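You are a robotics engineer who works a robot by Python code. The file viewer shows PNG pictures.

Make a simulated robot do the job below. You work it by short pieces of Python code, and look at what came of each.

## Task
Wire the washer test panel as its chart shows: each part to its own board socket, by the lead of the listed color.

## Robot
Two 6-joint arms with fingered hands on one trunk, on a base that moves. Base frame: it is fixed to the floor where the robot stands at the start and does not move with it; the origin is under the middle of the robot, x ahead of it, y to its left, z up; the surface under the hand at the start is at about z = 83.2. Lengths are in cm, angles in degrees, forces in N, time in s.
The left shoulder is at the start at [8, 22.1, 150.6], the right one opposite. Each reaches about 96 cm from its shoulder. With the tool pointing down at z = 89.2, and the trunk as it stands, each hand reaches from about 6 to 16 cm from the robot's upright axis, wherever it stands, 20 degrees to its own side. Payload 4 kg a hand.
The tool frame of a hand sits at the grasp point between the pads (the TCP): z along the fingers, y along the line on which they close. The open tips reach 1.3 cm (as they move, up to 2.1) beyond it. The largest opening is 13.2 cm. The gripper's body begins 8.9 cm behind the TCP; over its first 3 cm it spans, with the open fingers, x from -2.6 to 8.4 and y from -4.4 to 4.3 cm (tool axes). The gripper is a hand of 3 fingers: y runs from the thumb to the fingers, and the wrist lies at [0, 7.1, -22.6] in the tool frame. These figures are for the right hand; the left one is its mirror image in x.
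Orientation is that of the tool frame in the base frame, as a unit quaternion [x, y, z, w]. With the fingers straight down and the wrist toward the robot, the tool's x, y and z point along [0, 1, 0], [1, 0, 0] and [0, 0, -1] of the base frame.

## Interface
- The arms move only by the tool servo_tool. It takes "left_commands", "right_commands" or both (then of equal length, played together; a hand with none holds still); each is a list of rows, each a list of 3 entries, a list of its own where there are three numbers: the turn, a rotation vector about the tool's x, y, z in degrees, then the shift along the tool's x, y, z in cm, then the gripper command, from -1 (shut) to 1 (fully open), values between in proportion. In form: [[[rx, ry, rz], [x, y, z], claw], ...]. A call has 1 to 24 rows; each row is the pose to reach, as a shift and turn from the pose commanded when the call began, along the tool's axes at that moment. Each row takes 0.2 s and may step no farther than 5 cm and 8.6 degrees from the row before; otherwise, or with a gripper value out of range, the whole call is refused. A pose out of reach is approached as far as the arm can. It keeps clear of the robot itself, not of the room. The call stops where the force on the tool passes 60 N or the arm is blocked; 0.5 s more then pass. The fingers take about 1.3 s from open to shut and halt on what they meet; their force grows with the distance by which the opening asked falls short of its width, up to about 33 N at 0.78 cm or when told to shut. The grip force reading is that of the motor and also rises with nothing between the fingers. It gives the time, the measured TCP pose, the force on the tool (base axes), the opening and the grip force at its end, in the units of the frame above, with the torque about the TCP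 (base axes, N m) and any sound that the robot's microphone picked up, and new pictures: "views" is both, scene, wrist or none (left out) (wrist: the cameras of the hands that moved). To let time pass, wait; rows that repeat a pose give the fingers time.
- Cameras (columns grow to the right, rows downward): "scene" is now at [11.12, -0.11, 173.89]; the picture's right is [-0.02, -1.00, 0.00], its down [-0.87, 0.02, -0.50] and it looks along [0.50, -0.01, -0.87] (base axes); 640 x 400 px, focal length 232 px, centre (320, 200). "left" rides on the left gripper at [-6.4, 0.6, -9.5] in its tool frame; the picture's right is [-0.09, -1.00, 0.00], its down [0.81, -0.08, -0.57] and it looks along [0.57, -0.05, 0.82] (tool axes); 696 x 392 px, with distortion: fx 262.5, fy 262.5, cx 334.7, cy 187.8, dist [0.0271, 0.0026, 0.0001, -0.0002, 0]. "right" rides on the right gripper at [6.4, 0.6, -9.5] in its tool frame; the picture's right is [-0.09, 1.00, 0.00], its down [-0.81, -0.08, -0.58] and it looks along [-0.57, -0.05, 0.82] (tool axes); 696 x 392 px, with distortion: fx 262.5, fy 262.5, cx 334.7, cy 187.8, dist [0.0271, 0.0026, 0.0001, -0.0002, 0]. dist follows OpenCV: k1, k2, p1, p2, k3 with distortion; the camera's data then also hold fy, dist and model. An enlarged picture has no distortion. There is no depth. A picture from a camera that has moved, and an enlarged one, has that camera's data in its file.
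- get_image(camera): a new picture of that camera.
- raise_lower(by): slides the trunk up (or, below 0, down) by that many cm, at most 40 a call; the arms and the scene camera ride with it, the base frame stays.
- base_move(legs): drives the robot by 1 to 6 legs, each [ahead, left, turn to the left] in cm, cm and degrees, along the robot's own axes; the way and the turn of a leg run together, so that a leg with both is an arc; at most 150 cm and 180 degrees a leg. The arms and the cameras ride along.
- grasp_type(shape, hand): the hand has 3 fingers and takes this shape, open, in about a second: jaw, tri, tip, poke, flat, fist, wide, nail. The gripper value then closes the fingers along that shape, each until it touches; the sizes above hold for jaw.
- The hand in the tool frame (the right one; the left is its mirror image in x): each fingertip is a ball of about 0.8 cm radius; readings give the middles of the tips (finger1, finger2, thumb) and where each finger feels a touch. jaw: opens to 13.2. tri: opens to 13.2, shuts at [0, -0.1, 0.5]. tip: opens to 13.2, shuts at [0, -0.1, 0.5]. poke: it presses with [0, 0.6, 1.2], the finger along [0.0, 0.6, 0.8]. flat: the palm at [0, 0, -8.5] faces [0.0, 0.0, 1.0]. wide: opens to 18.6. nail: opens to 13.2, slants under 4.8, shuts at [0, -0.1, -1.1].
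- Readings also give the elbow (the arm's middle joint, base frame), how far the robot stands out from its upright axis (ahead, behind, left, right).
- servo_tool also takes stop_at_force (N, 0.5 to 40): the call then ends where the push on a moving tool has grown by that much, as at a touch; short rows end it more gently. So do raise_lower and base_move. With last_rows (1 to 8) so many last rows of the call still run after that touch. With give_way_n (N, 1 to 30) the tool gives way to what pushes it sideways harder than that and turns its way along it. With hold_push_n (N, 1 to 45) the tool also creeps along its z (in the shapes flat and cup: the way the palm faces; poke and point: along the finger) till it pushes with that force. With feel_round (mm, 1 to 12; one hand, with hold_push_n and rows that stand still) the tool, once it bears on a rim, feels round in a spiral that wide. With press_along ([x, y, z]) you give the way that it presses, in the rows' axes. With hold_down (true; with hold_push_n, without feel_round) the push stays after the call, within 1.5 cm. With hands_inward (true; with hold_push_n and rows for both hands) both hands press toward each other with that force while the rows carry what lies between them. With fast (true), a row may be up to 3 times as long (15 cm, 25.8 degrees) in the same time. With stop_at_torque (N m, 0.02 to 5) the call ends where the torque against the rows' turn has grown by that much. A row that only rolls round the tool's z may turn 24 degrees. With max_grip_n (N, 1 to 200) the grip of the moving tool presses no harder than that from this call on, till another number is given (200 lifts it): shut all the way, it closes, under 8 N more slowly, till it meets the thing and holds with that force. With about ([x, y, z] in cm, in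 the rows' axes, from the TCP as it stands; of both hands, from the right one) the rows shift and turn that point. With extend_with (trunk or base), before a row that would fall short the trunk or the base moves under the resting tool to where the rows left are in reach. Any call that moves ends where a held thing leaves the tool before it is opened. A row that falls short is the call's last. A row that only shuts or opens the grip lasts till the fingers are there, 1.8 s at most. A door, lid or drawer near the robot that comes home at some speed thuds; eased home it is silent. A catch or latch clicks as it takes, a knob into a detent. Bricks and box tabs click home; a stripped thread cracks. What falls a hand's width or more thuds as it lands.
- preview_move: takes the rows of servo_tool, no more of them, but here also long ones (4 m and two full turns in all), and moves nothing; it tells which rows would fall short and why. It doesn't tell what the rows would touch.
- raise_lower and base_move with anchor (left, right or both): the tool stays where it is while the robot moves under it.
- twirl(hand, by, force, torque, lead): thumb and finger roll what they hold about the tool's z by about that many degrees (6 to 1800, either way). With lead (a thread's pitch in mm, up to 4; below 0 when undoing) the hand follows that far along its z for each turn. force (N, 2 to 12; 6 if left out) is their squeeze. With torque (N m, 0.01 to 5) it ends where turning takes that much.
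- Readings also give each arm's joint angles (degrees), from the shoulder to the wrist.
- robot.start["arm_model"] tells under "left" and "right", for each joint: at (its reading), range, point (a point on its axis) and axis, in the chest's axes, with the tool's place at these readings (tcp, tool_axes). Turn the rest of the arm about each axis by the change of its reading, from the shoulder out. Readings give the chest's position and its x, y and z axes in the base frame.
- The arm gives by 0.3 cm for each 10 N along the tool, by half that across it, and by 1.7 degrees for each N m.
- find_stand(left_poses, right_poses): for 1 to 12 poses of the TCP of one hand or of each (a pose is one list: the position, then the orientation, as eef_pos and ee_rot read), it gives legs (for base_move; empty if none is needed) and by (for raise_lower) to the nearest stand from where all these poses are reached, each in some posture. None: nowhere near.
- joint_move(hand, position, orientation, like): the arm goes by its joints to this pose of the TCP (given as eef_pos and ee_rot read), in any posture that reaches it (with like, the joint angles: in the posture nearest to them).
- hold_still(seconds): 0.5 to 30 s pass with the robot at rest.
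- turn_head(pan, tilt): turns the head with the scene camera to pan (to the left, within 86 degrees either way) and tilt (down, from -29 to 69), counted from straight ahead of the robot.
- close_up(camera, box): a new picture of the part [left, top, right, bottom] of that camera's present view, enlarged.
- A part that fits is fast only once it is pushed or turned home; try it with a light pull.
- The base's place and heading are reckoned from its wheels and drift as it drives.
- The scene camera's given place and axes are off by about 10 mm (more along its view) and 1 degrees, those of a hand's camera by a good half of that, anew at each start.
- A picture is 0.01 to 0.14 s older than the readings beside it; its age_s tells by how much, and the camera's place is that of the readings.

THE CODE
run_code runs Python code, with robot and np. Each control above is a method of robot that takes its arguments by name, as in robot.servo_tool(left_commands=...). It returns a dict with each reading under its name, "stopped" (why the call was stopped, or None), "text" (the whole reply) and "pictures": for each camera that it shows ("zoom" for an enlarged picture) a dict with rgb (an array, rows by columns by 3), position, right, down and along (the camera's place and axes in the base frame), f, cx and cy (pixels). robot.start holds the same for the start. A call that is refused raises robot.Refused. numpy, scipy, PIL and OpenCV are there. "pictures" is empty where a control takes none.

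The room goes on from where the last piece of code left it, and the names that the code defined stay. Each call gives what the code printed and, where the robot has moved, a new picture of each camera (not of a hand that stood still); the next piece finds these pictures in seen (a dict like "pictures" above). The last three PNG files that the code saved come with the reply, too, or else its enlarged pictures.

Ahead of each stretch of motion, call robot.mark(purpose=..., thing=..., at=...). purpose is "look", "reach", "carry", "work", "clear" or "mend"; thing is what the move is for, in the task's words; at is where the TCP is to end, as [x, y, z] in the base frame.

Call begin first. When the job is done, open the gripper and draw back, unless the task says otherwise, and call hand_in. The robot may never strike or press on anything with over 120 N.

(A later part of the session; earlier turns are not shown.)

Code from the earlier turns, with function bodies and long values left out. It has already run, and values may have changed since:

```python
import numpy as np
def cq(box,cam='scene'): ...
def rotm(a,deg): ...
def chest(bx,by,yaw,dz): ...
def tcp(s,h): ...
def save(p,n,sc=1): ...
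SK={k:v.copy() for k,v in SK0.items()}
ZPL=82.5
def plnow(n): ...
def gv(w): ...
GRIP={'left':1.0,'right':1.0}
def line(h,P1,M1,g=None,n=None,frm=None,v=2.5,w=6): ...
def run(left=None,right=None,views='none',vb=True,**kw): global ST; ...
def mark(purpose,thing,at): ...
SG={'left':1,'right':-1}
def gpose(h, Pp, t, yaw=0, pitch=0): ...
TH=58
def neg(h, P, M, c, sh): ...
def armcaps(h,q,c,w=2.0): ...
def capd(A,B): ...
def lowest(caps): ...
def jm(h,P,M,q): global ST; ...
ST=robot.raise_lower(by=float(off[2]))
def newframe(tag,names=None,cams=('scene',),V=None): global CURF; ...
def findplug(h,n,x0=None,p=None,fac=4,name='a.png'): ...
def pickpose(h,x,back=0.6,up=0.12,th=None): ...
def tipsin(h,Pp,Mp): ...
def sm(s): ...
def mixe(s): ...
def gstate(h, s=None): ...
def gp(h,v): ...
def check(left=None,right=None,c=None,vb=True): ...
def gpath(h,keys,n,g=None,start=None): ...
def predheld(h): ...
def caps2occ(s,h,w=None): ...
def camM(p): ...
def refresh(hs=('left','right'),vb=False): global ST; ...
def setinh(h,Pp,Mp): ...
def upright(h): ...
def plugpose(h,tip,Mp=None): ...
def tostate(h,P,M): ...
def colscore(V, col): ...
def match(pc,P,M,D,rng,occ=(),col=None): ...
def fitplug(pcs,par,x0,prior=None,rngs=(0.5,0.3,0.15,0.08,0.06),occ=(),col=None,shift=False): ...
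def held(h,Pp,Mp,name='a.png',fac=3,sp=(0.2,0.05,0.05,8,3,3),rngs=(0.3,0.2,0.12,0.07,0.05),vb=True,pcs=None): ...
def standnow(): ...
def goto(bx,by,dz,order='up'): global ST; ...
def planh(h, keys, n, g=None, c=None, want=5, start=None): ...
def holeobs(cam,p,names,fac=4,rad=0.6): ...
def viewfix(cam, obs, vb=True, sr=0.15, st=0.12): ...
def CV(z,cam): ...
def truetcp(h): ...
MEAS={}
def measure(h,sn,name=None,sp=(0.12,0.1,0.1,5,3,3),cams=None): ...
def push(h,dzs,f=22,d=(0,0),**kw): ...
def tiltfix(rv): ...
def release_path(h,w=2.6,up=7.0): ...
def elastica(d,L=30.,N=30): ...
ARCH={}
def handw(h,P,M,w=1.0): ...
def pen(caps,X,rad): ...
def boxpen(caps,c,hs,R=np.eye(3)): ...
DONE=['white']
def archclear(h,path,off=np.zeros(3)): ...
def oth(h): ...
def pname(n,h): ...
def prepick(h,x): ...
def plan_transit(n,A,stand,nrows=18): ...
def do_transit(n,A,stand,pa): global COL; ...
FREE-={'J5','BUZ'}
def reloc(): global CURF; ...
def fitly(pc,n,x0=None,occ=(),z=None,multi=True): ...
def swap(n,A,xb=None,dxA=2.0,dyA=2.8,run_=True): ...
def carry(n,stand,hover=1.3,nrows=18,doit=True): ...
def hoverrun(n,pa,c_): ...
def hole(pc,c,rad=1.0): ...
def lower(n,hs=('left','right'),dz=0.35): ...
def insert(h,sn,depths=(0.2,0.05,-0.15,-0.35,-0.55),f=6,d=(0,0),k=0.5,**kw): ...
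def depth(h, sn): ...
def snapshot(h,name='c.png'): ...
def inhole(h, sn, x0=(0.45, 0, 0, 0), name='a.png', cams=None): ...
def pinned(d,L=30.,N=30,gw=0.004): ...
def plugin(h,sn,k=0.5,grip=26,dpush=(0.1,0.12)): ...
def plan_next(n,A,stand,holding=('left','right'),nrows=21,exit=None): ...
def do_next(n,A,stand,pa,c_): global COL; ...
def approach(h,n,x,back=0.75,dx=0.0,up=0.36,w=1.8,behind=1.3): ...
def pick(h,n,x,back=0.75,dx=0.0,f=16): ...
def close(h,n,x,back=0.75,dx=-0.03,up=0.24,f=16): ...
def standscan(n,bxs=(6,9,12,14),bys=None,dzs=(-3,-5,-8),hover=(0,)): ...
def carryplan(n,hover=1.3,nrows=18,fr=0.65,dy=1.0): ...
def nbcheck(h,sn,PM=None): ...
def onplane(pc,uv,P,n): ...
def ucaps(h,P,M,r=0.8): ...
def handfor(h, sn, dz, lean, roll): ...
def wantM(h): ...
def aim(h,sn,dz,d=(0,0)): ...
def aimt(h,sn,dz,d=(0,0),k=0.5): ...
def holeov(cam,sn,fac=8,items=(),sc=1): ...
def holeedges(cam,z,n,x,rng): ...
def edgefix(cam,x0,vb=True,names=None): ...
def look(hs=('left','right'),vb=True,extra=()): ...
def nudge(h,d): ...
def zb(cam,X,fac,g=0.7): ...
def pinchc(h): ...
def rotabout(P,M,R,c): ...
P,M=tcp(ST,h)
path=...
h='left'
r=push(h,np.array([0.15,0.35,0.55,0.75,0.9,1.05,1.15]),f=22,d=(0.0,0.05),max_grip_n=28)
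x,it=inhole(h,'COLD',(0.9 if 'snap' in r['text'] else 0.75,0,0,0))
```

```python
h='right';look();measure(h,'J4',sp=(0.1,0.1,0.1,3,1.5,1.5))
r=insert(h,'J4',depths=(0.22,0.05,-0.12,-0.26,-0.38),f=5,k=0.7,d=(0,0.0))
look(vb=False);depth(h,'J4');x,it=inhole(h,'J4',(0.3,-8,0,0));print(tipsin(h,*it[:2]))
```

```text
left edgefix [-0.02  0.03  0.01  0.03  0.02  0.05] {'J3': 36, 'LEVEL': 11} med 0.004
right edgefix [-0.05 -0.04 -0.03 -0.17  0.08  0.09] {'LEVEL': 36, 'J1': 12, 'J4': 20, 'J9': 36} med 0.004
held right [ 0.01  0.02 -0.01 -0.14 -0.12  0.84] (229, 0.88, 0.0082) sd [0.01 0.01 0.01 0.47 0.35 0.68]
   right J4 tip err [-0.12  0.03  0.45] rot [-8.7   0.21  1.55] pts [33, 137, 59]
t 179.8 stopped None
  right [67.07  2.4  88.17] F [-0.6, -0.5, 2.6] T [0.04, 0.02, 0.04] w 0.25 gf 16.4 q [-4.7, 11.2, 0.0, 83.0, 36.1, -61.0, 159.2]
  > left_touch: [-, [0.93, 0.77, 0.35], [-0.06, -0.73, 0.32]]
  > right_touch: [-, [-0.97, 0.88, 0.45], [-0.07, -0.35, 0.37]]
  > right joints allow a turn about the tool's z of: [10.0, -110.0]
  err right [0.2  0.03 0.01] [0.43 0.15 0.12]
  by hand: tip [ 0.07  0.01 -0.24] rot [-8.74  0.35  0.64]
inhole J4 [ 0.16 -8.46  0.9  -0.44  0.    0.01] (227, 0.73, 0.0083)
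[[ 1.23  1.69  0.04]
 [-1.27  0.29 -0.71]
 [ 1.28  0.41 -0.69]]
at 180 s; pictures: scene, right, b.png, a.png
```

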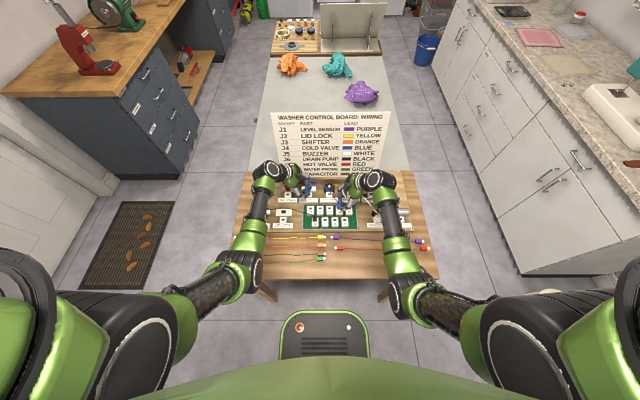

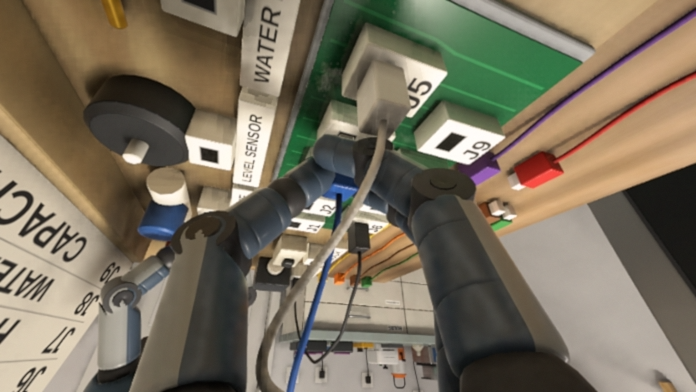

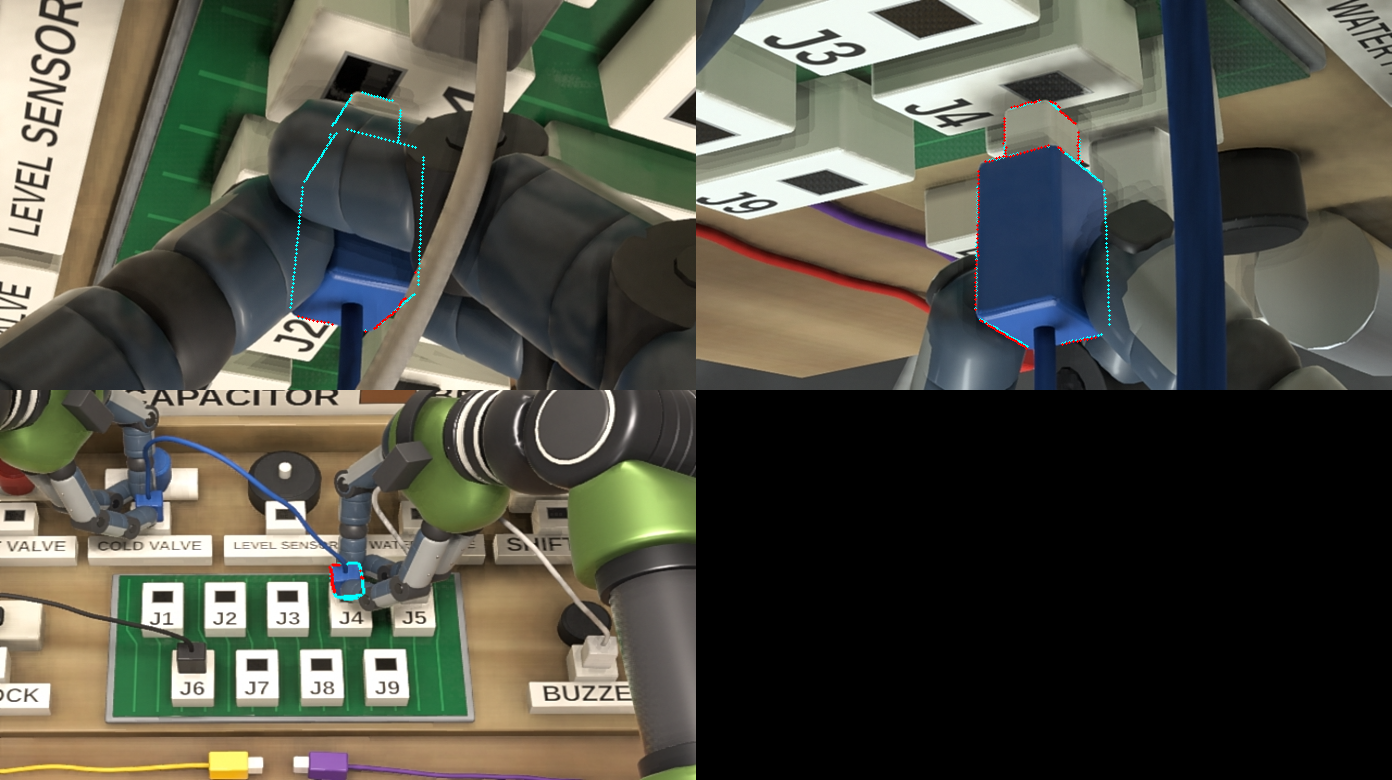

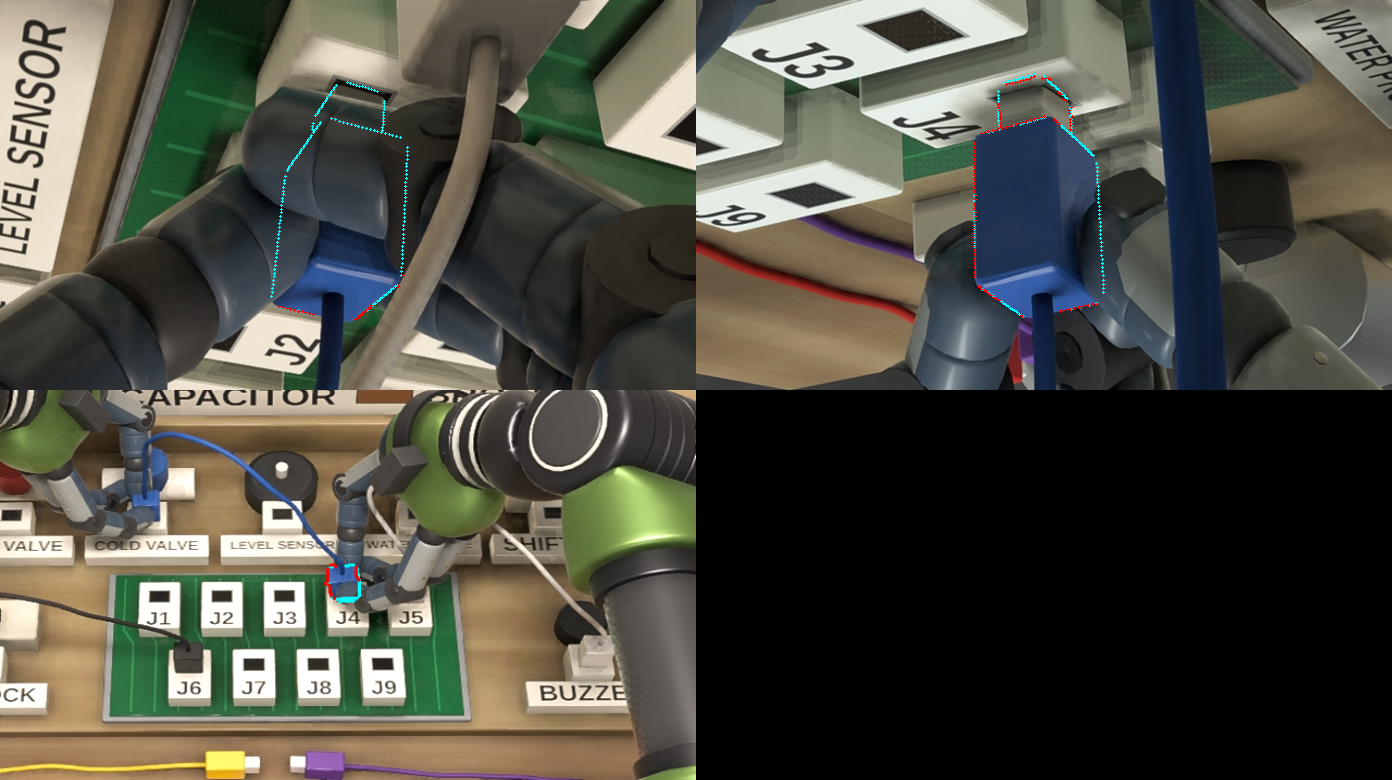

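```python
def setmeas(h,it):
    MEAS[h]=(it[0],it[1]);nudge(h,[0,0,0])
def rollpath(h,sn,x,roll=22,lean1=3.5,dep1=0.38,n=7):
    Pt,Mt=truetcp(h);P0,M0=tcp(ST,h);le0=SG[h]*x[1];path=[];ss=np.linspace(0,1,n+1)
    def hp(s):
        a=min(1,s*1.5);return handfor(h,sn,-(x[0]+(dep1-x[0])*a),le0+(lean1-le0)*a,roll*s)
    for s in ss[1:]:
        P,M=hp(s);path.append((P+P0-Pt,M@Mt.T@M0,GRIP[h]))
    return path
def nbpen(h,path,nb):
    Pt,Mt=truetcp(h);P0,M0=tcp(ST,h)
    return [float(boxpen(ucaps(h,P+Pt-P0,M),SK[nb]+[0,0,1.18],np.array([0.68,0.9,1.18]))[0]) for P,M,g in path]
h='right';FREE.discard('J4');setmeas(h,it);path=rollpath(h,'J4',x,roll=23)
print(nbpen(h,path,'J5'),check(right=path),[(p[0]-tcp(ST,h)[0]).round(2) for p in path])
mark('work','blue lead',path[-1][0]);r=run(right=path,stop_at_force=7)
look(vb=False);x,it=inhole(h,'J4',(0.36,-3.5,0,0));print(tipsin(h,*it[:2]))
```

```text
margins {'left': (24.3, 0, [-3.0, 20.0, 0.0, 67.0, 44.0, -54.0, 147.0]), 'right': (4.4, 6, [-13.0, 13.0, 0.0, 85.0, 13.0, -64.0, 168.0])} 
 arms (11.0, 't2', 't3', 6) low {'left': (85.5, 'u1', 0), 'right': (86.5, 'u1', 0)} step [0.1 3.3]
[-0.24, -0.27, -0.29, -0.3, -0.33, -0.42, -0.51] (4.4, 11.0, np.True_) [array([-0.04, -0.03, -0.01]), array([-0.04, -0.08, -0.04]), array([-0.04, -0.12, -0.06]), array([-0.04, -0.16, -0.08]), array([-0.04, -0.18, -0.09]), array([-0.04, -0.16, -0.06]), array([-0.04, -0.14, -0.03])]
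t 181.8 stopped None
  right [67.02  2.36 88.16] F [-0.9, 2.1, 3.0] T [0.05, 0.03, -0.01] w 0.28 gf 16.6 q [-13.0, 12.3, 0.0, 85.7, 13.6, -63.6, 167.7]
  > left_touch: [-, [0.91, 0.73, 0.41], [-0.18, -0.77, 0.27]]
  > right_touch: [-, [-0.89, 0.89, 0.51], [0.02, -0.41, 0.26]]
  > right joints allow a turn about the tool's z of: [0.0, -110.0]
  err right [-0.05  0.06 -0.17] [ 0.27 -0.1  -0.13]
inhole J4 [ 0.28 -6.75 -1.34 -1.19  0.02 -0.02] (263, 0.79, 0.01)
[[ 1.4   1.71 -0.25]
 [-1.2   0.25 -0.5 ]
 [ 1.35  0.32 -0.48]]
at 182 s; pictures: scene, right, a.png
```

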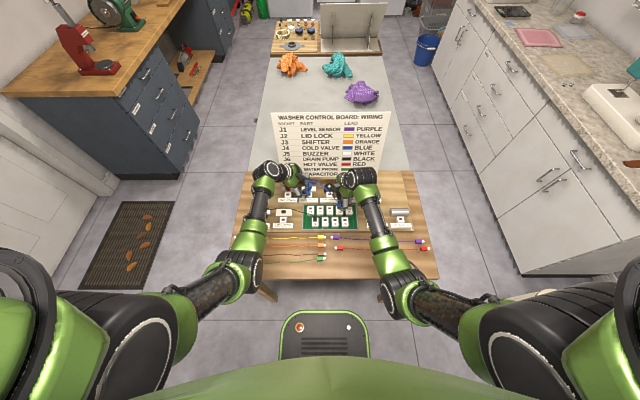

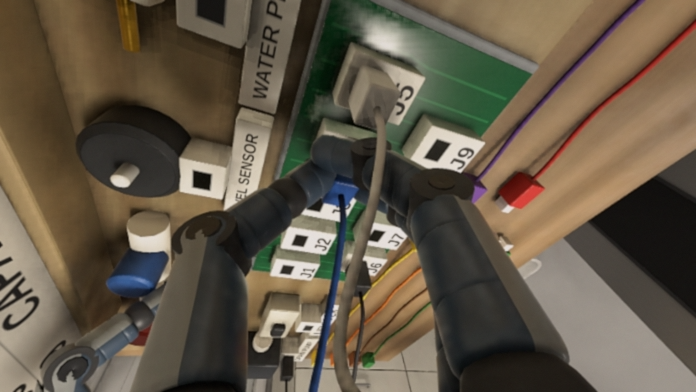

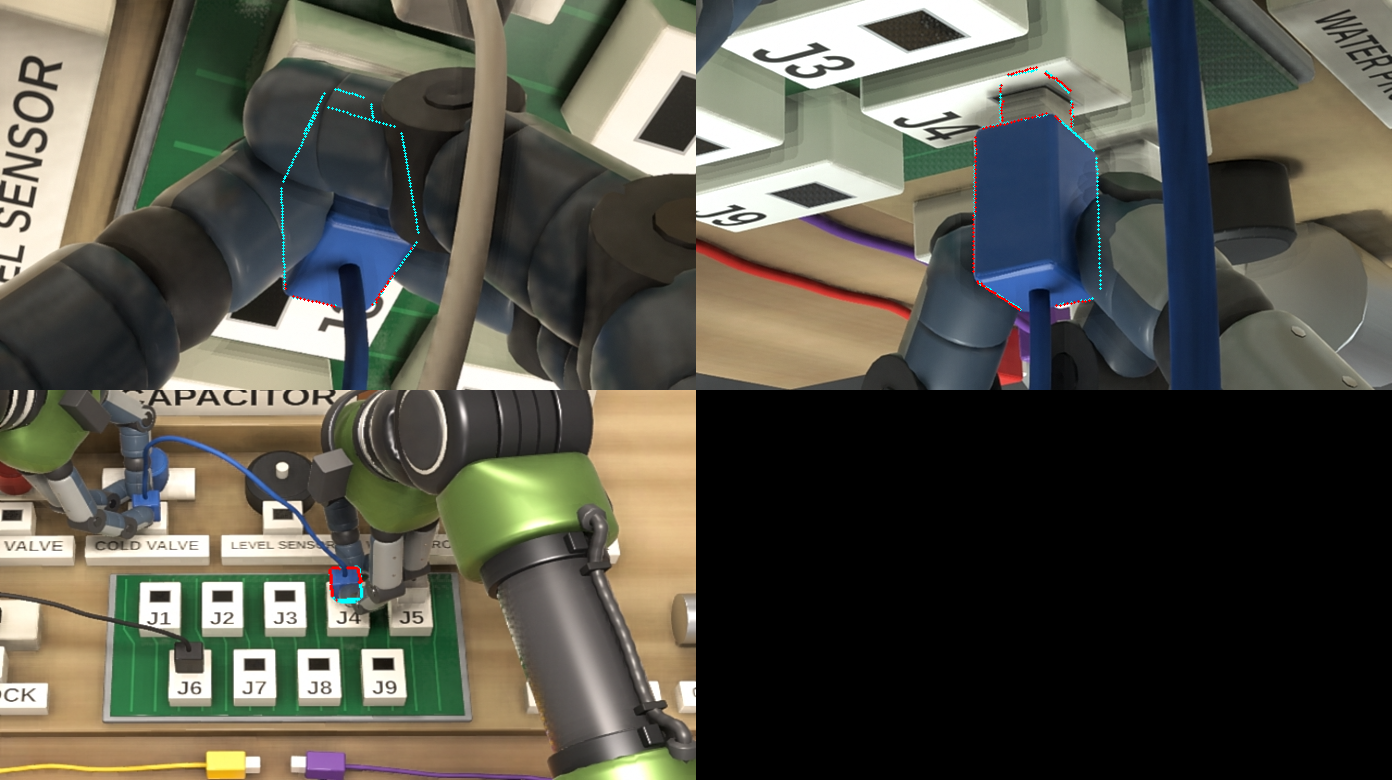

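```python
h='right';P,M=tcp(ST,h);setmeas(h,it)
path=[(P+np.array(d),M,GRIP[h]) for d in([0.03,-0.09,0.0],[0.05,-0.16,-0.08],[0.05,-0.16,-0.22])]
mark('work','blue lead',path[-1][0]);r=run(right=path,stop_at_force=6,max_grip_n=26);look(vb=False);x,it=inhole(h,'J4',(0.4,-3.5,0,0));print(tipsin(h,*it[:2]))
P,M=tcp(ST,h);print(nbpen(h,[(P+[0,0,-z],M,0) for z in(0,0.3,0.5,0.7)],'J5'))
```

```text
t 182.7 stopped None
  right [66.97  2.24 88.11] F [-0.9, 2.5, 6.1] T [0.1, 0.09, 0.01] w 0.35 gf 25.5 q [-12.8, 12.3, 0.0, 85.6, 13.7, -63.5, 167.4]
  > left_touch: [-, [0.93, 0.68, 0.44], [-0.07, -0.68, 0.29]]
  > right_touch: [-, [-0.92, 0.99, 0.49], [-0.04, -0.34, 0.13]]
  > right joints allow a turn about the tool's z of: [0.0, -110.0]
  err right [-0.17 -0.05  0.13] [ 0.1   0.08 -0.04]
inhole J4 [ 0.29 -3.07 -1.84 -2.16  0.01 -0.03] (230, 0.77, 0.0107)
[[ 1.54  1.49 -0.27]
 [-1.2   0.26 -0.6 ]
 [ 1.32  0.33 -0.44]]
[-0.41, -0.27, -0.17, -0.05]
at 183 s; pictures: scene, a.png
```

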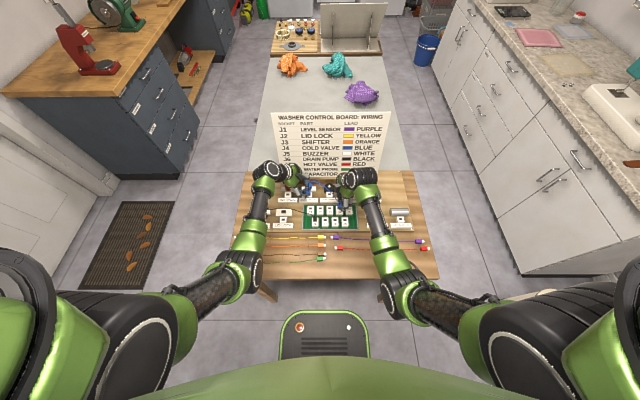

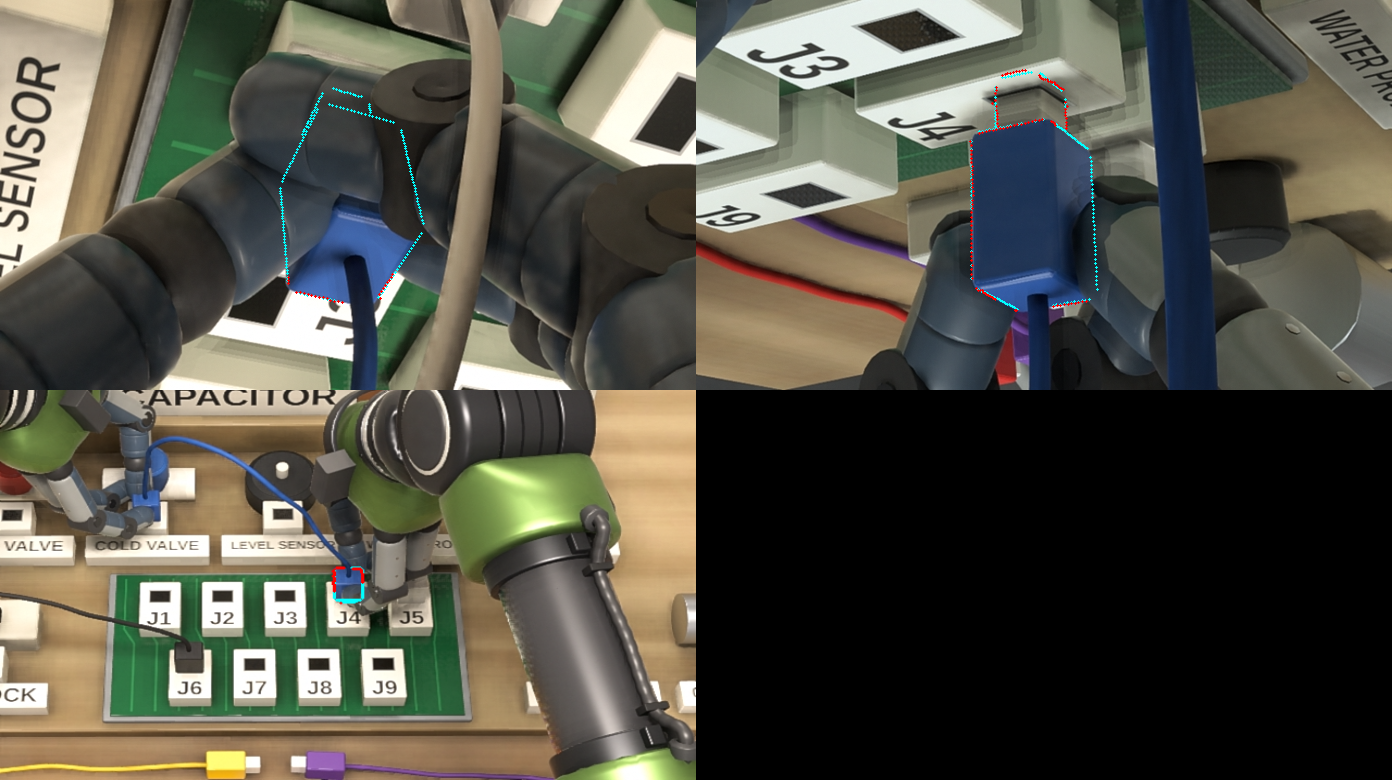

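```python
h='right';r=push(h,np.array([0.1,0.28,0.48,0.68,0.88,1.05,1.2]),f=15,d=(0.06,0.07),max_grip_n=28)
look(vb=False);x,it=inhole(h,'J4',(0.9 if 'snap' in r['text'] else 0.55,-2,0,0));print(tipsin(h,*it[:2]))
```

```text
t 184.4 stopped None
  right [67.27  2.14 87.36] F [-5.6, 0.8, 16.4] T [0.05, 0.2, 0.03] w 0.35 gf 27.7 q [-12.7, 12.7, 0.0, 83.6, 14.1, -62.1, 166.8]
  > left_touch: [-, [0.92, 0.72, 0.4], [0.03, -0.67, 0.32]]
  > right_touch: [[1.78, 1.57, -0.52], [-0.94, 1.07, 0.53], [-0.06, -0.37, 0.22]]
  > right joints allow a turn about the tool's z of: [0.0, -120.0]
  > heard: snap
  err right [ 0.12 -0.28  0.42] [0.1  0.04 0.02]
inhole J4 [ 0.92 -1.16 -0.16 -2.39 -0.   -0.02] (227, 0.83, 0.0059)
[[ 1.58  1.51 -0.3 ]
 [-1.22  0.28 -0.5 ]
 [ 1.31  0.35 -0.61]]
at 184 s; pictures: scene, right, a.png
```

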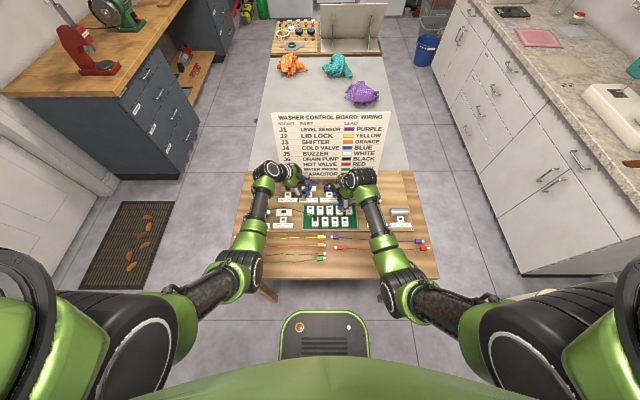

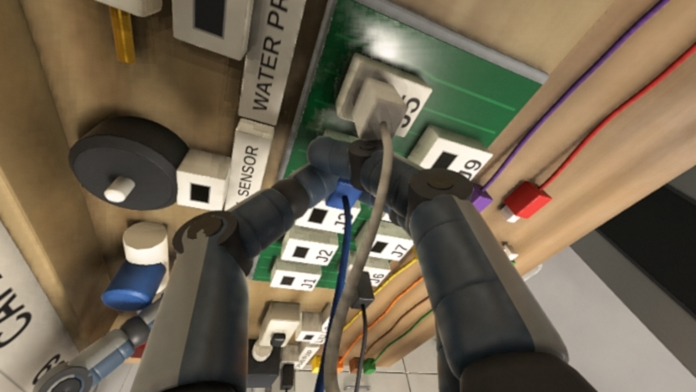

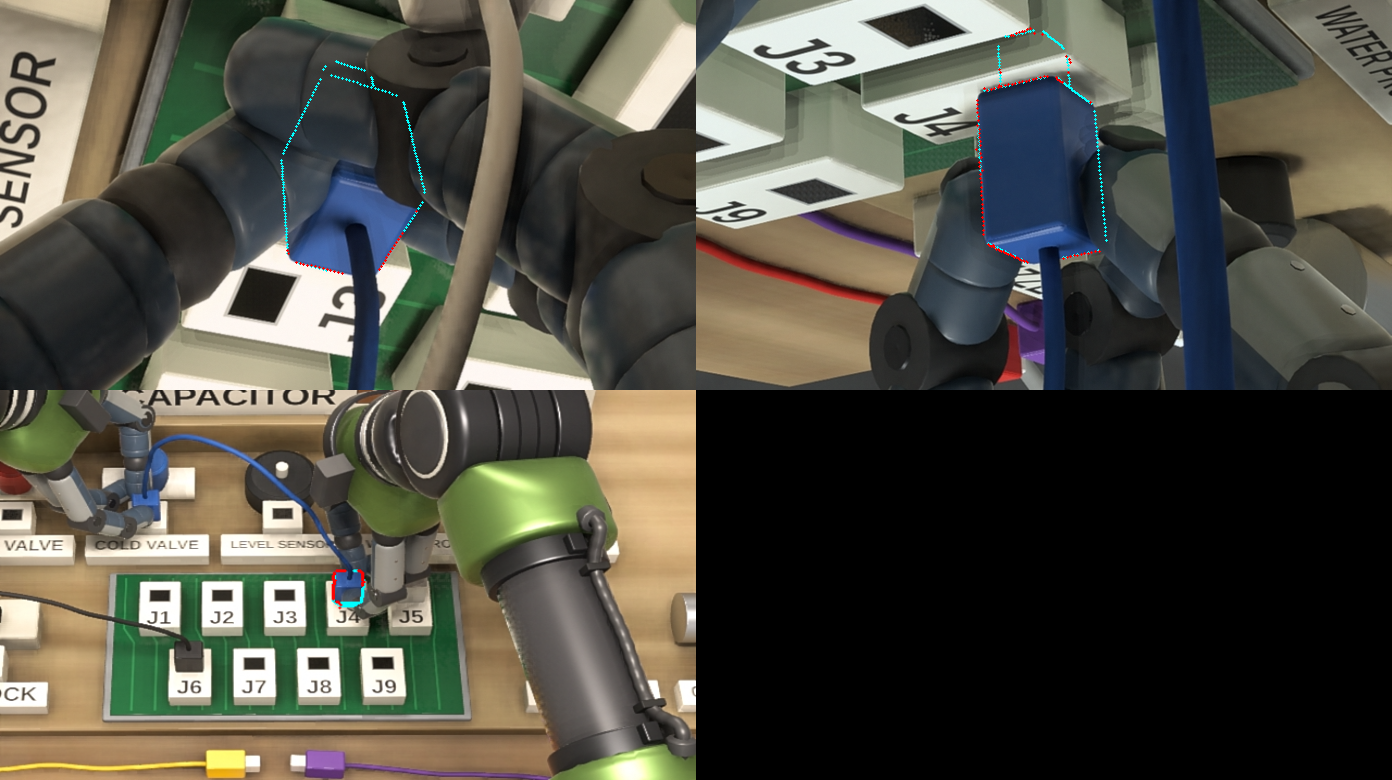

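```python
DONE.append('blue');LEANX={'left':3,'right':3};print(FREE,list(ARCH))
def plan_next(n,A,stand,holding=('left','right'),nrows=21,exit=None,xb=None,zmid=101.5):
    B=oth(A);off=np.array(stand)-standnow();xa=plnow(pname(n,A));xb=plnow(pname(n,B)) if xb is None else xb
    fin={A:prepick(A,xa),B:np.array([xb[0]+1.5,xb[1]+SG[B]*7,90,15,-SG[B]*4,0])};pa={}
    for h in SG:
        g0=gstate(h);g1=fin[h]-np.r_[off,0,0,0];P,M=tcp(ST,h);keys=[];pre=[]
        dz=np.array([0,0,0.045*max(0,ST[h+'_contact_force'][2])+0.12]) if h in holding else np.zeros(3)
        pre=[(P+dz,M,gv(1.3)),(P+dz+[0,0,0.12],M,gv(1.3))] if h in holding else [(P,M,GRIP[h])]*2
        s=g0
        if h in holding:
            ex=(exit or {}).get(h,[0,SG[h]*6*np.tan(np.radians(max(0,-g0[3]-5)))*0.8,6.5]);s=g0+np.r_[ex,0,0,0];keys.append((0.24,s))
        mid=s+(g1-s)*0.3;mid[2]=max(s[2]+(g1[2]-s[2])*0.65,zmid);mid[3]=s[3]+(g1[3]-s[3])*0.25;mid[1]=SG[h]*max(SG[h]*mid[1],SG[h]*s[1]+1.5)
        keys+=[(0.5,mid),(1,g1)]
        p=planh(h,keys,nrows,gv(2.6))
        if h in holding: p=[(a+[0,0,0.2*(1-i/(nrows-1))],b,gv(1.3) if a[2]-P[2]<2.0 and i<5 else c) for i,(a,b,c) in enumerate(p)]
        print(h,'arch',[archclear(h,p[i:i+3])[:3] for i in range(0,nrows,3)])
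        pa[h]=pre+[(a+dz,b,c) for a,b,c in p]
    c_=check(pa['left'],pa['right']);print(c_)
    cP=chest(stand[0],stand[1],0,stand[2])
    for h in SG: print(h,'pick margin',round(neg(h,*pickpose(h,xa if h==A else xb),cP,1)[0],1))
    return pa,c_
p=cq([225,225,435,285]);save(p,'a.png',2)
print({k:plnow(k).round(1) for k in('greenL','greenR','brownL','brownR')})
```

```text
{'WATER', 'LID', 'J3', 'LEVEL', 'CAP', 'J7', 'HOT', 'J1', 'J8', 'SHIFTER', 'J9', 'J2'} ['purple', 'yellow', 'orange', 'blue', 'white', 'black', 'red', 'green', 'brown']
{'greenL': array([44.8, 43.3, -1.6]), 'greenR': array([44.5, 10.8,  0.2]), 'brownL': array([48. , 43.2, -0.5]), 'brownR': array([47.9, 10.8,  0.1])}
at 184 s; pictures: a.png
```

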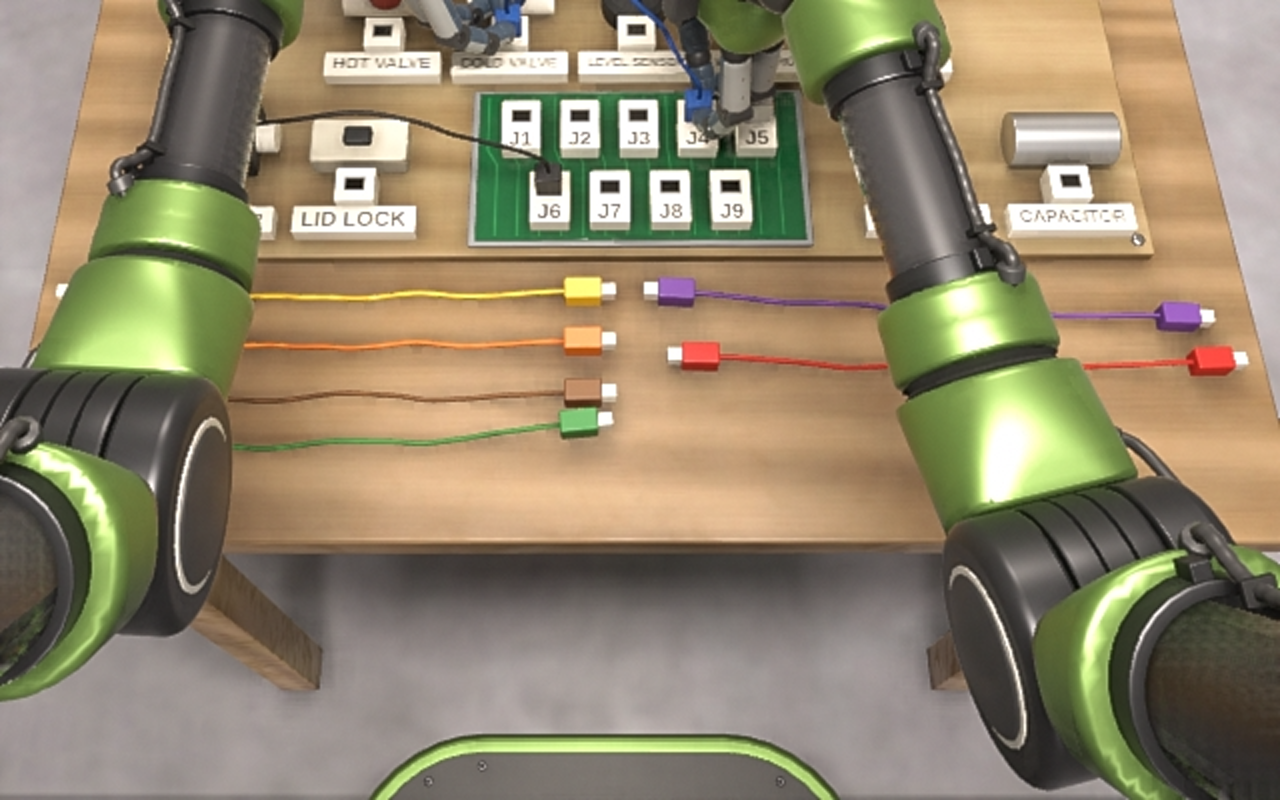

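```python
stand=(-2.5,29.0,-23)
pa,c_=plan_next('green','left',stand,xb=np.array([45.6,14.0,3.0]))
for h in SG: print(h,[np.round(tostate(h,P,M),1).tolist() for P,M,g in pa[h][::3]])
def uf(h,P,M,w):
    s=1 if h=='right' else -1;yt=w/2+0.8;k=(yt+0.08)/2.38
    a=np.array([1.16,yt,0.5]);b=np.array([1.16,1.70+2.13*k,-1.0-0.13*k]);c=np.array([1.16,3.45+1.4*k,-3.85-0.75*k])
    a,b,c=[P+M@(v*[s,1,1]) for v in(a,b,c)];return [(a,b,0.8,'u1'),(b,c,0.85,'u2')]
Pt,Mt=truetcp('right');P0,_=tcp(ST,'right')
for P,M,g in pa['right'][:6]: print([float(boxpen(uf('right',P+Pt-P0-[0,0,0.45],M,w),SK['J5']+[0,0,1.18],np.array([0.68,0.9,1.18]))[0]) for w in(-1,0,0.7,1.3)],round(P[2]-P0[2],2),round(g,2))
```

```text
left arch [(-0.7, 't1', 'blue'), (-1.5, 't1', 'blue'), (-2.6, 't1', 'blue'), (-5.6, 't1', 'blue'), (-6.9, 'l1', 'black'), (-8.2, 't1', 'black'), (-8.7, 't1', 'black')]
right arch [(0.1, 'u3', 'white'), (-0.5, 'u1', 'white'), (-0.4, 'u1', 'white'), (-2.5, 'u1', 'white'), (-4.7, 't1', 'white'), (-6.1, 't1', 'white'), (-7.9, 't1', 'white')]
margins {'left': (5.3, 12, [-10.0, 17.0, 0.0, 104.0, 11.0, -84.0, 167.0]), 'right': (4.8, 1, [-13.0, 14.0, 0.0, 84.0, 14.0, -63.0, 167.0])} 
 arms (5.4, 'wrist', 'fore', 22) low {'left': (86.0, 'u1', 0), 'right': (86.9, 'u1', 0)} step [2.5 6.2]
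(4.8, 5.4, np.True_)
left pick margin 8.9
right pick margin 10.6
left [[73.4, 16.1, 87.9, -23.8, -1.6, -2.1], [73.4, 16.6, 90.0, -23.8, -1.6, -2.1], [73.4, 17.5, 93.7, -23.8, -1.6, -2.1], [71.4, 18.5, 98.4, -15.6, -1.6, -1.9], [67.7, 19.3, 102.6, -0.3, -1.6, -1.4], [63.9, 20.0, 104.2, 18.1, -1.6, -0.9], [60.4, 20.5, 105.5, 36.6, -1.6, -0.5], [57.2, 20.9, 106.2, 53.2, -1.6, -0.1]]
right [[66.9, 2.8, 88.0, -4.1, 0.1, 2.6], [66.9, 2.8, 90.0, -4.1, 1.3, 2.6], [66.9, 2.8, 93.7, -4.1, 2.8, 2.6], [65.9, 1.0, 99.4, -2.1, 4.3, 2.3], [64.1, -2.3, 104.6, 1.4, 5.4, 1.7], [62.3, -5.7, 106.6, 5.7, 5.7, 1.1], [60.6, -8.9, 108.1, 10.0, 5.3, 0.6], [59.1, -11.7, 109.1, 13.9, 4.4, 0.1]]
[-0.1, 0.06, 0.17, 0.26] 0.86 -0.8
[-0.15, 0.01, 0.12, 0.21] 0.98 -0.8
[-0.61, -0.43, -0.3, -0.2] 1.94 -0.8
[-1.19, -1.06, -0.99, -0.94] 2.94 -0.8
[-2.11, -2.03, -1.99, -1.97] 4.06 -0.61
[-3.24, -3.19, -3.17, -3.16] 5.3 -0.61
at 184 s; pictures: none, as the robot has not moved
```

```python
pr=pa['right']
pr[0]=(pr[0][0]+[0,0.06,0.03],pr[0][1],gv(0.85));pr[1]=(pr[1][0]+[0,0.22,0.2],pr[1][1],gv(1.2));pr[2]=(pr[2][0]+[0,0.25,0],pr[2][1],gv(1.3));pr[3]=(pr[3][0]+[0,0.15,0],pr[3][1],pr[3][2])
ob=do_next('green','left',stand,pa,c_)
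```

```text
t 189.7 stopped None
  left [ 56.76  21.04 106.62] F [-0.8, -0.7, 1.2] T [-0.03, 0.02, 0.0] w 2.58 gf 0.1 q [-40.5, 11.2, 0.0, 104.6, -50.1, -102.6, 158.9]
  right [ 58.97 -12.98 108.98] F [0.0, -0.5, -1.1] T [-0.01, -0.03, 0.01] w 2.49 gf 0.0 q [-4.2, 8.8, 0.0, 128.5, 3.0, -104.5, 152.7]
  > left joints allow a turn about the tool's z of: [30.0, -10.0]
  > right joints allow a turn about the tool's z of: [20.0, -20.0]
  err left [ 0.14  0.06 -0.43] [ 0.38  0.8  -0.2 ]
  err right [-0.02 -0.09 -0.82] [-0.23 -0.22 -0.23]
t 195.3 stopped None
  left [44.8  40.02 88.24] F [0.1, -0.6, -0.1] T [0.01, -0.03, 0.03] w 2.58 gf 0.1 q [-40.5, 11.2, 0.0, 104.5, -50.1, -102.5, 159.0]
  right [47.03  6.06 90.67] F [0.2, 0.4, 0.5] T [0.02, 0.02, 0.0] w 2.49 gf 0.0 q [-4.2, 8.8, 0.0, 128.4, 3.0, -104.4, 152.7]
stand [ -2.46  28.53 -22.97] -0.07448447140744036
frame [-0.03 -0.22 -0.04  0.  ] 7
greenL [45.36 43.49 -0.37] shift [0.57 0.18 1.19] (147, 0.93, 0.0045)
at 195 s; pictures: scene, right, left, c.png, a.png
```

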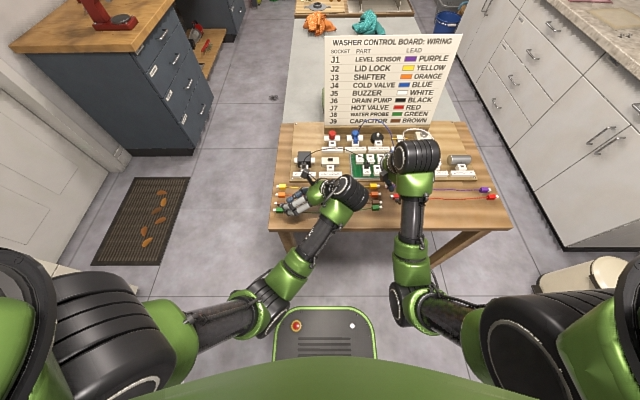

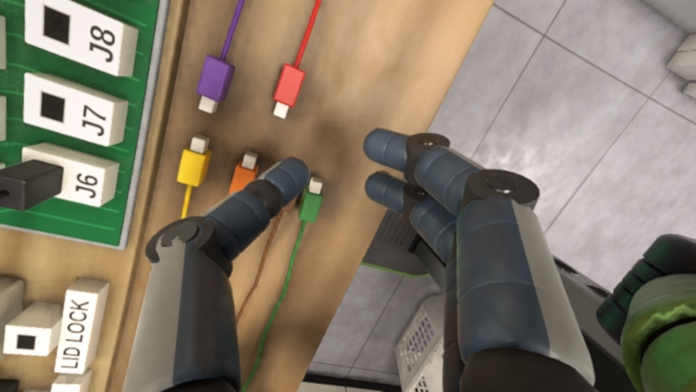

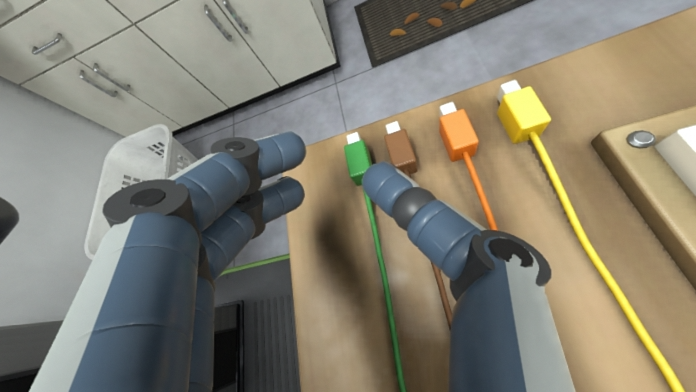

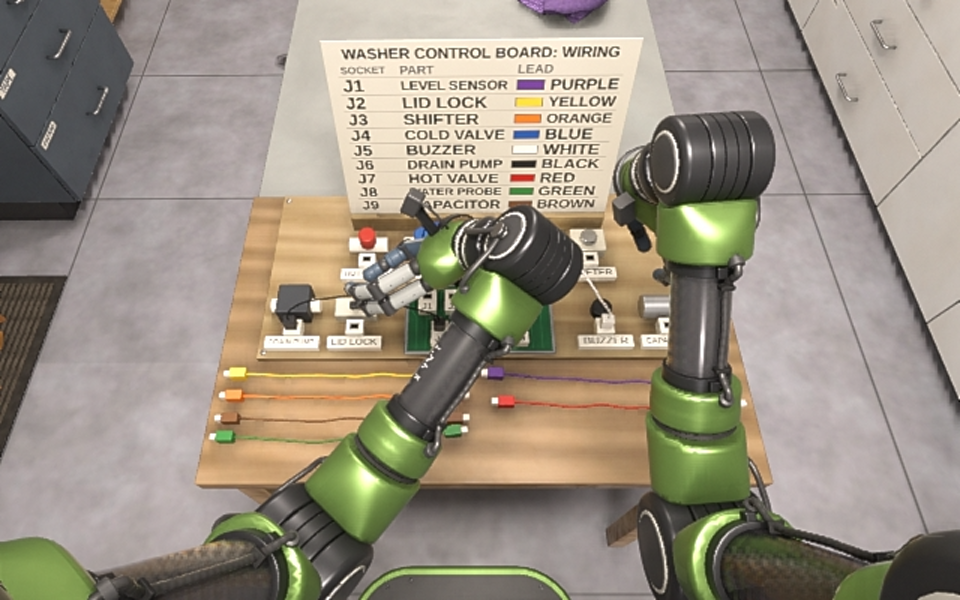

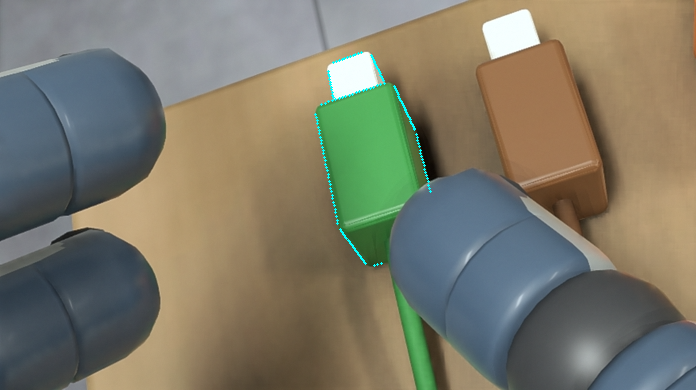

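```python
xb_,_=findplug('left','brownL',name='a.png');xo_,_=findplug('left','orangeL',name='b.png');xr,_=findplug('right','greenR',[46,11,5],name='c.png')
x=ob[0]
for back,dx,w in((0.75,0,1.8),(0.75,-0.35,1.8),(0.9,-0.45,1.8),(0.9,0,0.8)):
    P,M=pickpose('left',x,back,0.3);P=P+[dx,0,0];caps=handw('left',P,M,w)
    print(back,dx,w,boxpen(caps,np.r_[xb_[:2],ZPL],np.array([0.68,1.18,0.9]),rotm([0,0,1],xb_[2])),boxpen(caps[:2],np.r_[x[:2],ZPL],np.array([0.68,1.18,0.9]),rotm([0,0,1],x[2])),(caps[0][0]-np.r_[x[:2],ZPL]).round(2),(caps[0][1]-np.r_[x[:2],ZPL]).round(2),(P+M@np.array([-0.62,-1.75-(w-1.7)/2,1.3])-np.r_[x[:2],ZPL]).round(2))
```

```text
brownL [48.06 43.26  0.52] shift [0.07 0.08 0.99] (152, 0.86, 0.0078)
orangeL [51.45 43.26  0.23] shift [0.07 0.09 1.11] (184, 1.0, 0.0048)
greenR [46.02 10.93  5.2 ] shift [ 0.02 -0.07  0.2 ] (109, 0.95, 0.0021)
0.75 0 1.8 (np.float64(0.82), 't1') (np.float64(-0.25), 't1') [ 1.75 -0.82  0.16] [ 2.98 -2.53  0.6 ] [2.1  0.28 0.06]
0.75 -0.35 1.8 (np.float64(0.65), 't1') (np.float64(0.1), 't1') [ 1.4  -0.82  0.16] [ 2.63 -2.53  0.6 ] [1.75 0.28 0.06]
0.9 -0.45 1.8 (np.float64(0.49), 't1') (np.float64(0.2), 't1') [ 1.3  -0.97  0.16] [ 2.53 -2.68  0.6 ] [1.65 0.13 0.06]
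0.9 0 0.8 (np.float64(0.56), 't1') (np.float64(0.2), 't1') [ 1.3  -0.88  0.36] [ 2.64 -2.62  0.74] [1.65 0.22 0.25]
at 195 s; pictures: a.png, b.png, c.png
```

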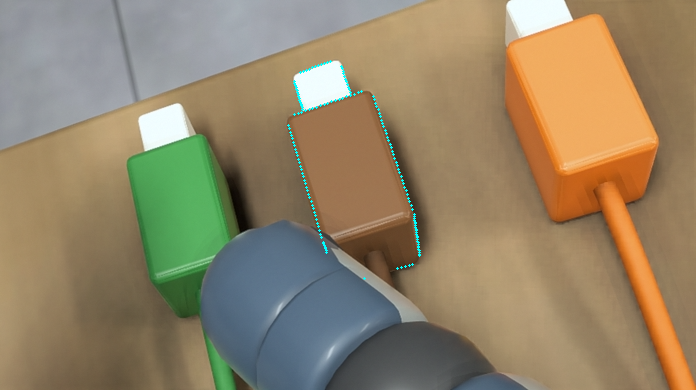

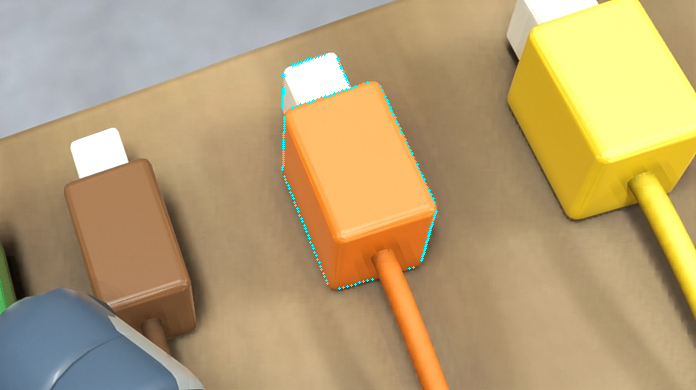

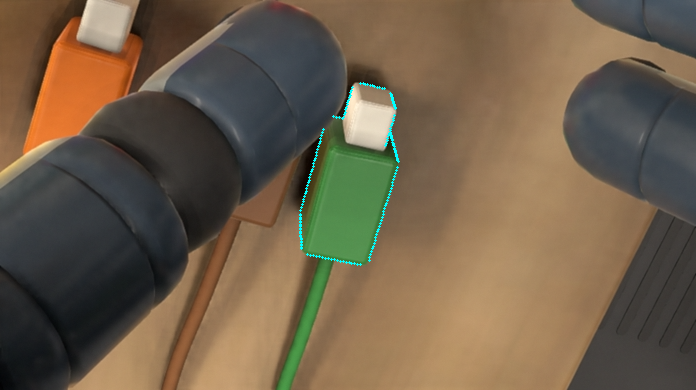

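```python
def thumbloc(w): return np.array([0,-(w/2+0.75),0.35])
def thumbpose(h,X,t,yaw,w):
    P,M=gpose(h,X,t,yaw);return np.array(X)-M@thumbloc(w),M
def sweep(h,n,x,dist=1.3,w=1.8,x_land=1.25,back=2.2,z=83.2,doit=True):
    Rz=rotm([0,0,1],x[2]);c=np.r_[x[:2],0];pt=lambda a,b,zz:c+Rz@np.array([a,-SG[h]*b,0])+[0,0,zz]
    P,M=tcp(ST,h);Pm,M1=thumbpose(h,pt(x_land,back+0.2,z+1.3),TH,x[2],w)
    path=line(h,Pm,M1,gv(w),n=3)+[(*thumbpose(h,X,TH,x[2],w),gv(w)) for X in(pt(x_land,back+0.05,z+0.45),pt(x_land-0.15,back,z+0.05),pt(0.97-dist*0.45,back,z),pt(0.97-dist*0.9,back,z),pt(0.97-dist,back,z))]
    c_=check(**{h:path});
    if not doit or c_[0]<1.5 or c_[1]<1.5 or not c_[2]: return path
    mark('work',n+' lead',path[-1][0]);r=run(**{h:path},stop_at_force=6);refresh([h])
    return findplug(h,pname(n,h),x-[dist*0.9,0,0],fac=2.5)
path=sweep('left','green',ob[0],doit=False)
for P,M,g in path: print(boxpen(handw('left',P,M,1.8),np.r_[xb_[:2],ZPL],np.array([0.68,1.18,0.9])),boxpen(handw('left',P,M,1.8),np.r_[ob[0][:2],ZPL],np.array([0.68,1.18,0.9])),lowest(handw('left',P,M,1.8)))
print(ST['left_fingertips'])
```

```text
margins {'left': (7.3, 6, [-39.0, 8.0, 0.0, 101.0, -49.0, -98.0, 165.0]), 'right': (10.8, 0, [-4.0, 9.0, 0.0, 127.0, 3.0, -104.0, 153.0])} 
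 arms (5.8, 'wrist', 'hand', 0) low {'left': (82.4, 't1', 5), 'right': (89.2, 't1', 0)} step [1.3 0.7]
(np.float64(-2.54), 't1') (np.float64(-2.55), 't1') (np.float64(85.75089496322519), 't1')
(np.float64(-1.34), 't1') (np.float64(-1.37), 't1') (np.float64(84.53894855565981), 't1')
(np.float64(-0.6), 't1') (np.float64(-0.68), 't1') (np.float64(83.690579867099), 't1')
(np.float64(-0.34), 't1') (np.float64(-0.41), 't1') (np.float64(82.84057986709901), 't1')
(np.float64(-0.41), 't1') (np.float64(-0.3), 't1') (np.float64(82.440579867099), 't1')
(np.float64(-0.99), 't1') (np.float64(-0.22), 't1') (np.float64(82.390579867099), 't1')
(np.float64(-1.46), 't1') (np.float64(-0.22), 't1') (np.float64(82.390579867099), 't1')
(np.float64(-1.56), 't1') (np.float64(-0.21), 't1') (np.float64(82.390579867099), 't1')
[[-1.21, 2.1, 0.49], [1.16, 2.1, 0.53], [0.06, -2.14, 0.4]]
at 195 s; pictures: none, as the robot has not moved
```

```python
ob2=sweep('left','green',ob[0]);xb2,_=findplug('left','brownL',xb_,name='b.png')
```

```text
margins {'left': (7.3, 6, [-39.0, 8.0, 0.0, 101.0, -49.0, -98.0, 165.0]), 'right': (10.8, 0, [-4.0, 9.0, 0.0, 127.0, 3.0, -104.0, 153.0])} 
 arms (5.8, 'wrist', 'hand', 0) low {'left': (82.4, 't1', 5), 'right': (89.2, 't1', 0)} step [1.3 0.7]
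t 198.2 stopped None
  left [43.54 41.32 83.91] F [-0.7, -0.2, -0.1] T [0.01, 0.01, 0.02] w 1.84 gf 0.2 q [-40.1, 7.1, 0.0, 102.4, -49.6, -98.6, 165.0]
  > left joints allow a turn about the tool's z of: [40.0, 0.0]
  err left [-0.01  0.02 -0.12] [ 0.08 -0.1  -0.14]
greenL [44.16 43.38 -7.56] shift [-0.03 -0.11 -7.2 ] (159, 0.95, 0.0037)
brownL [ 46.98  43.12 -11.65] shift [ -1.08  -0.14 -12.17] (171, 0.7, 0.0047)
at 198 s; pictures: scene, left, a.png, b.png
```

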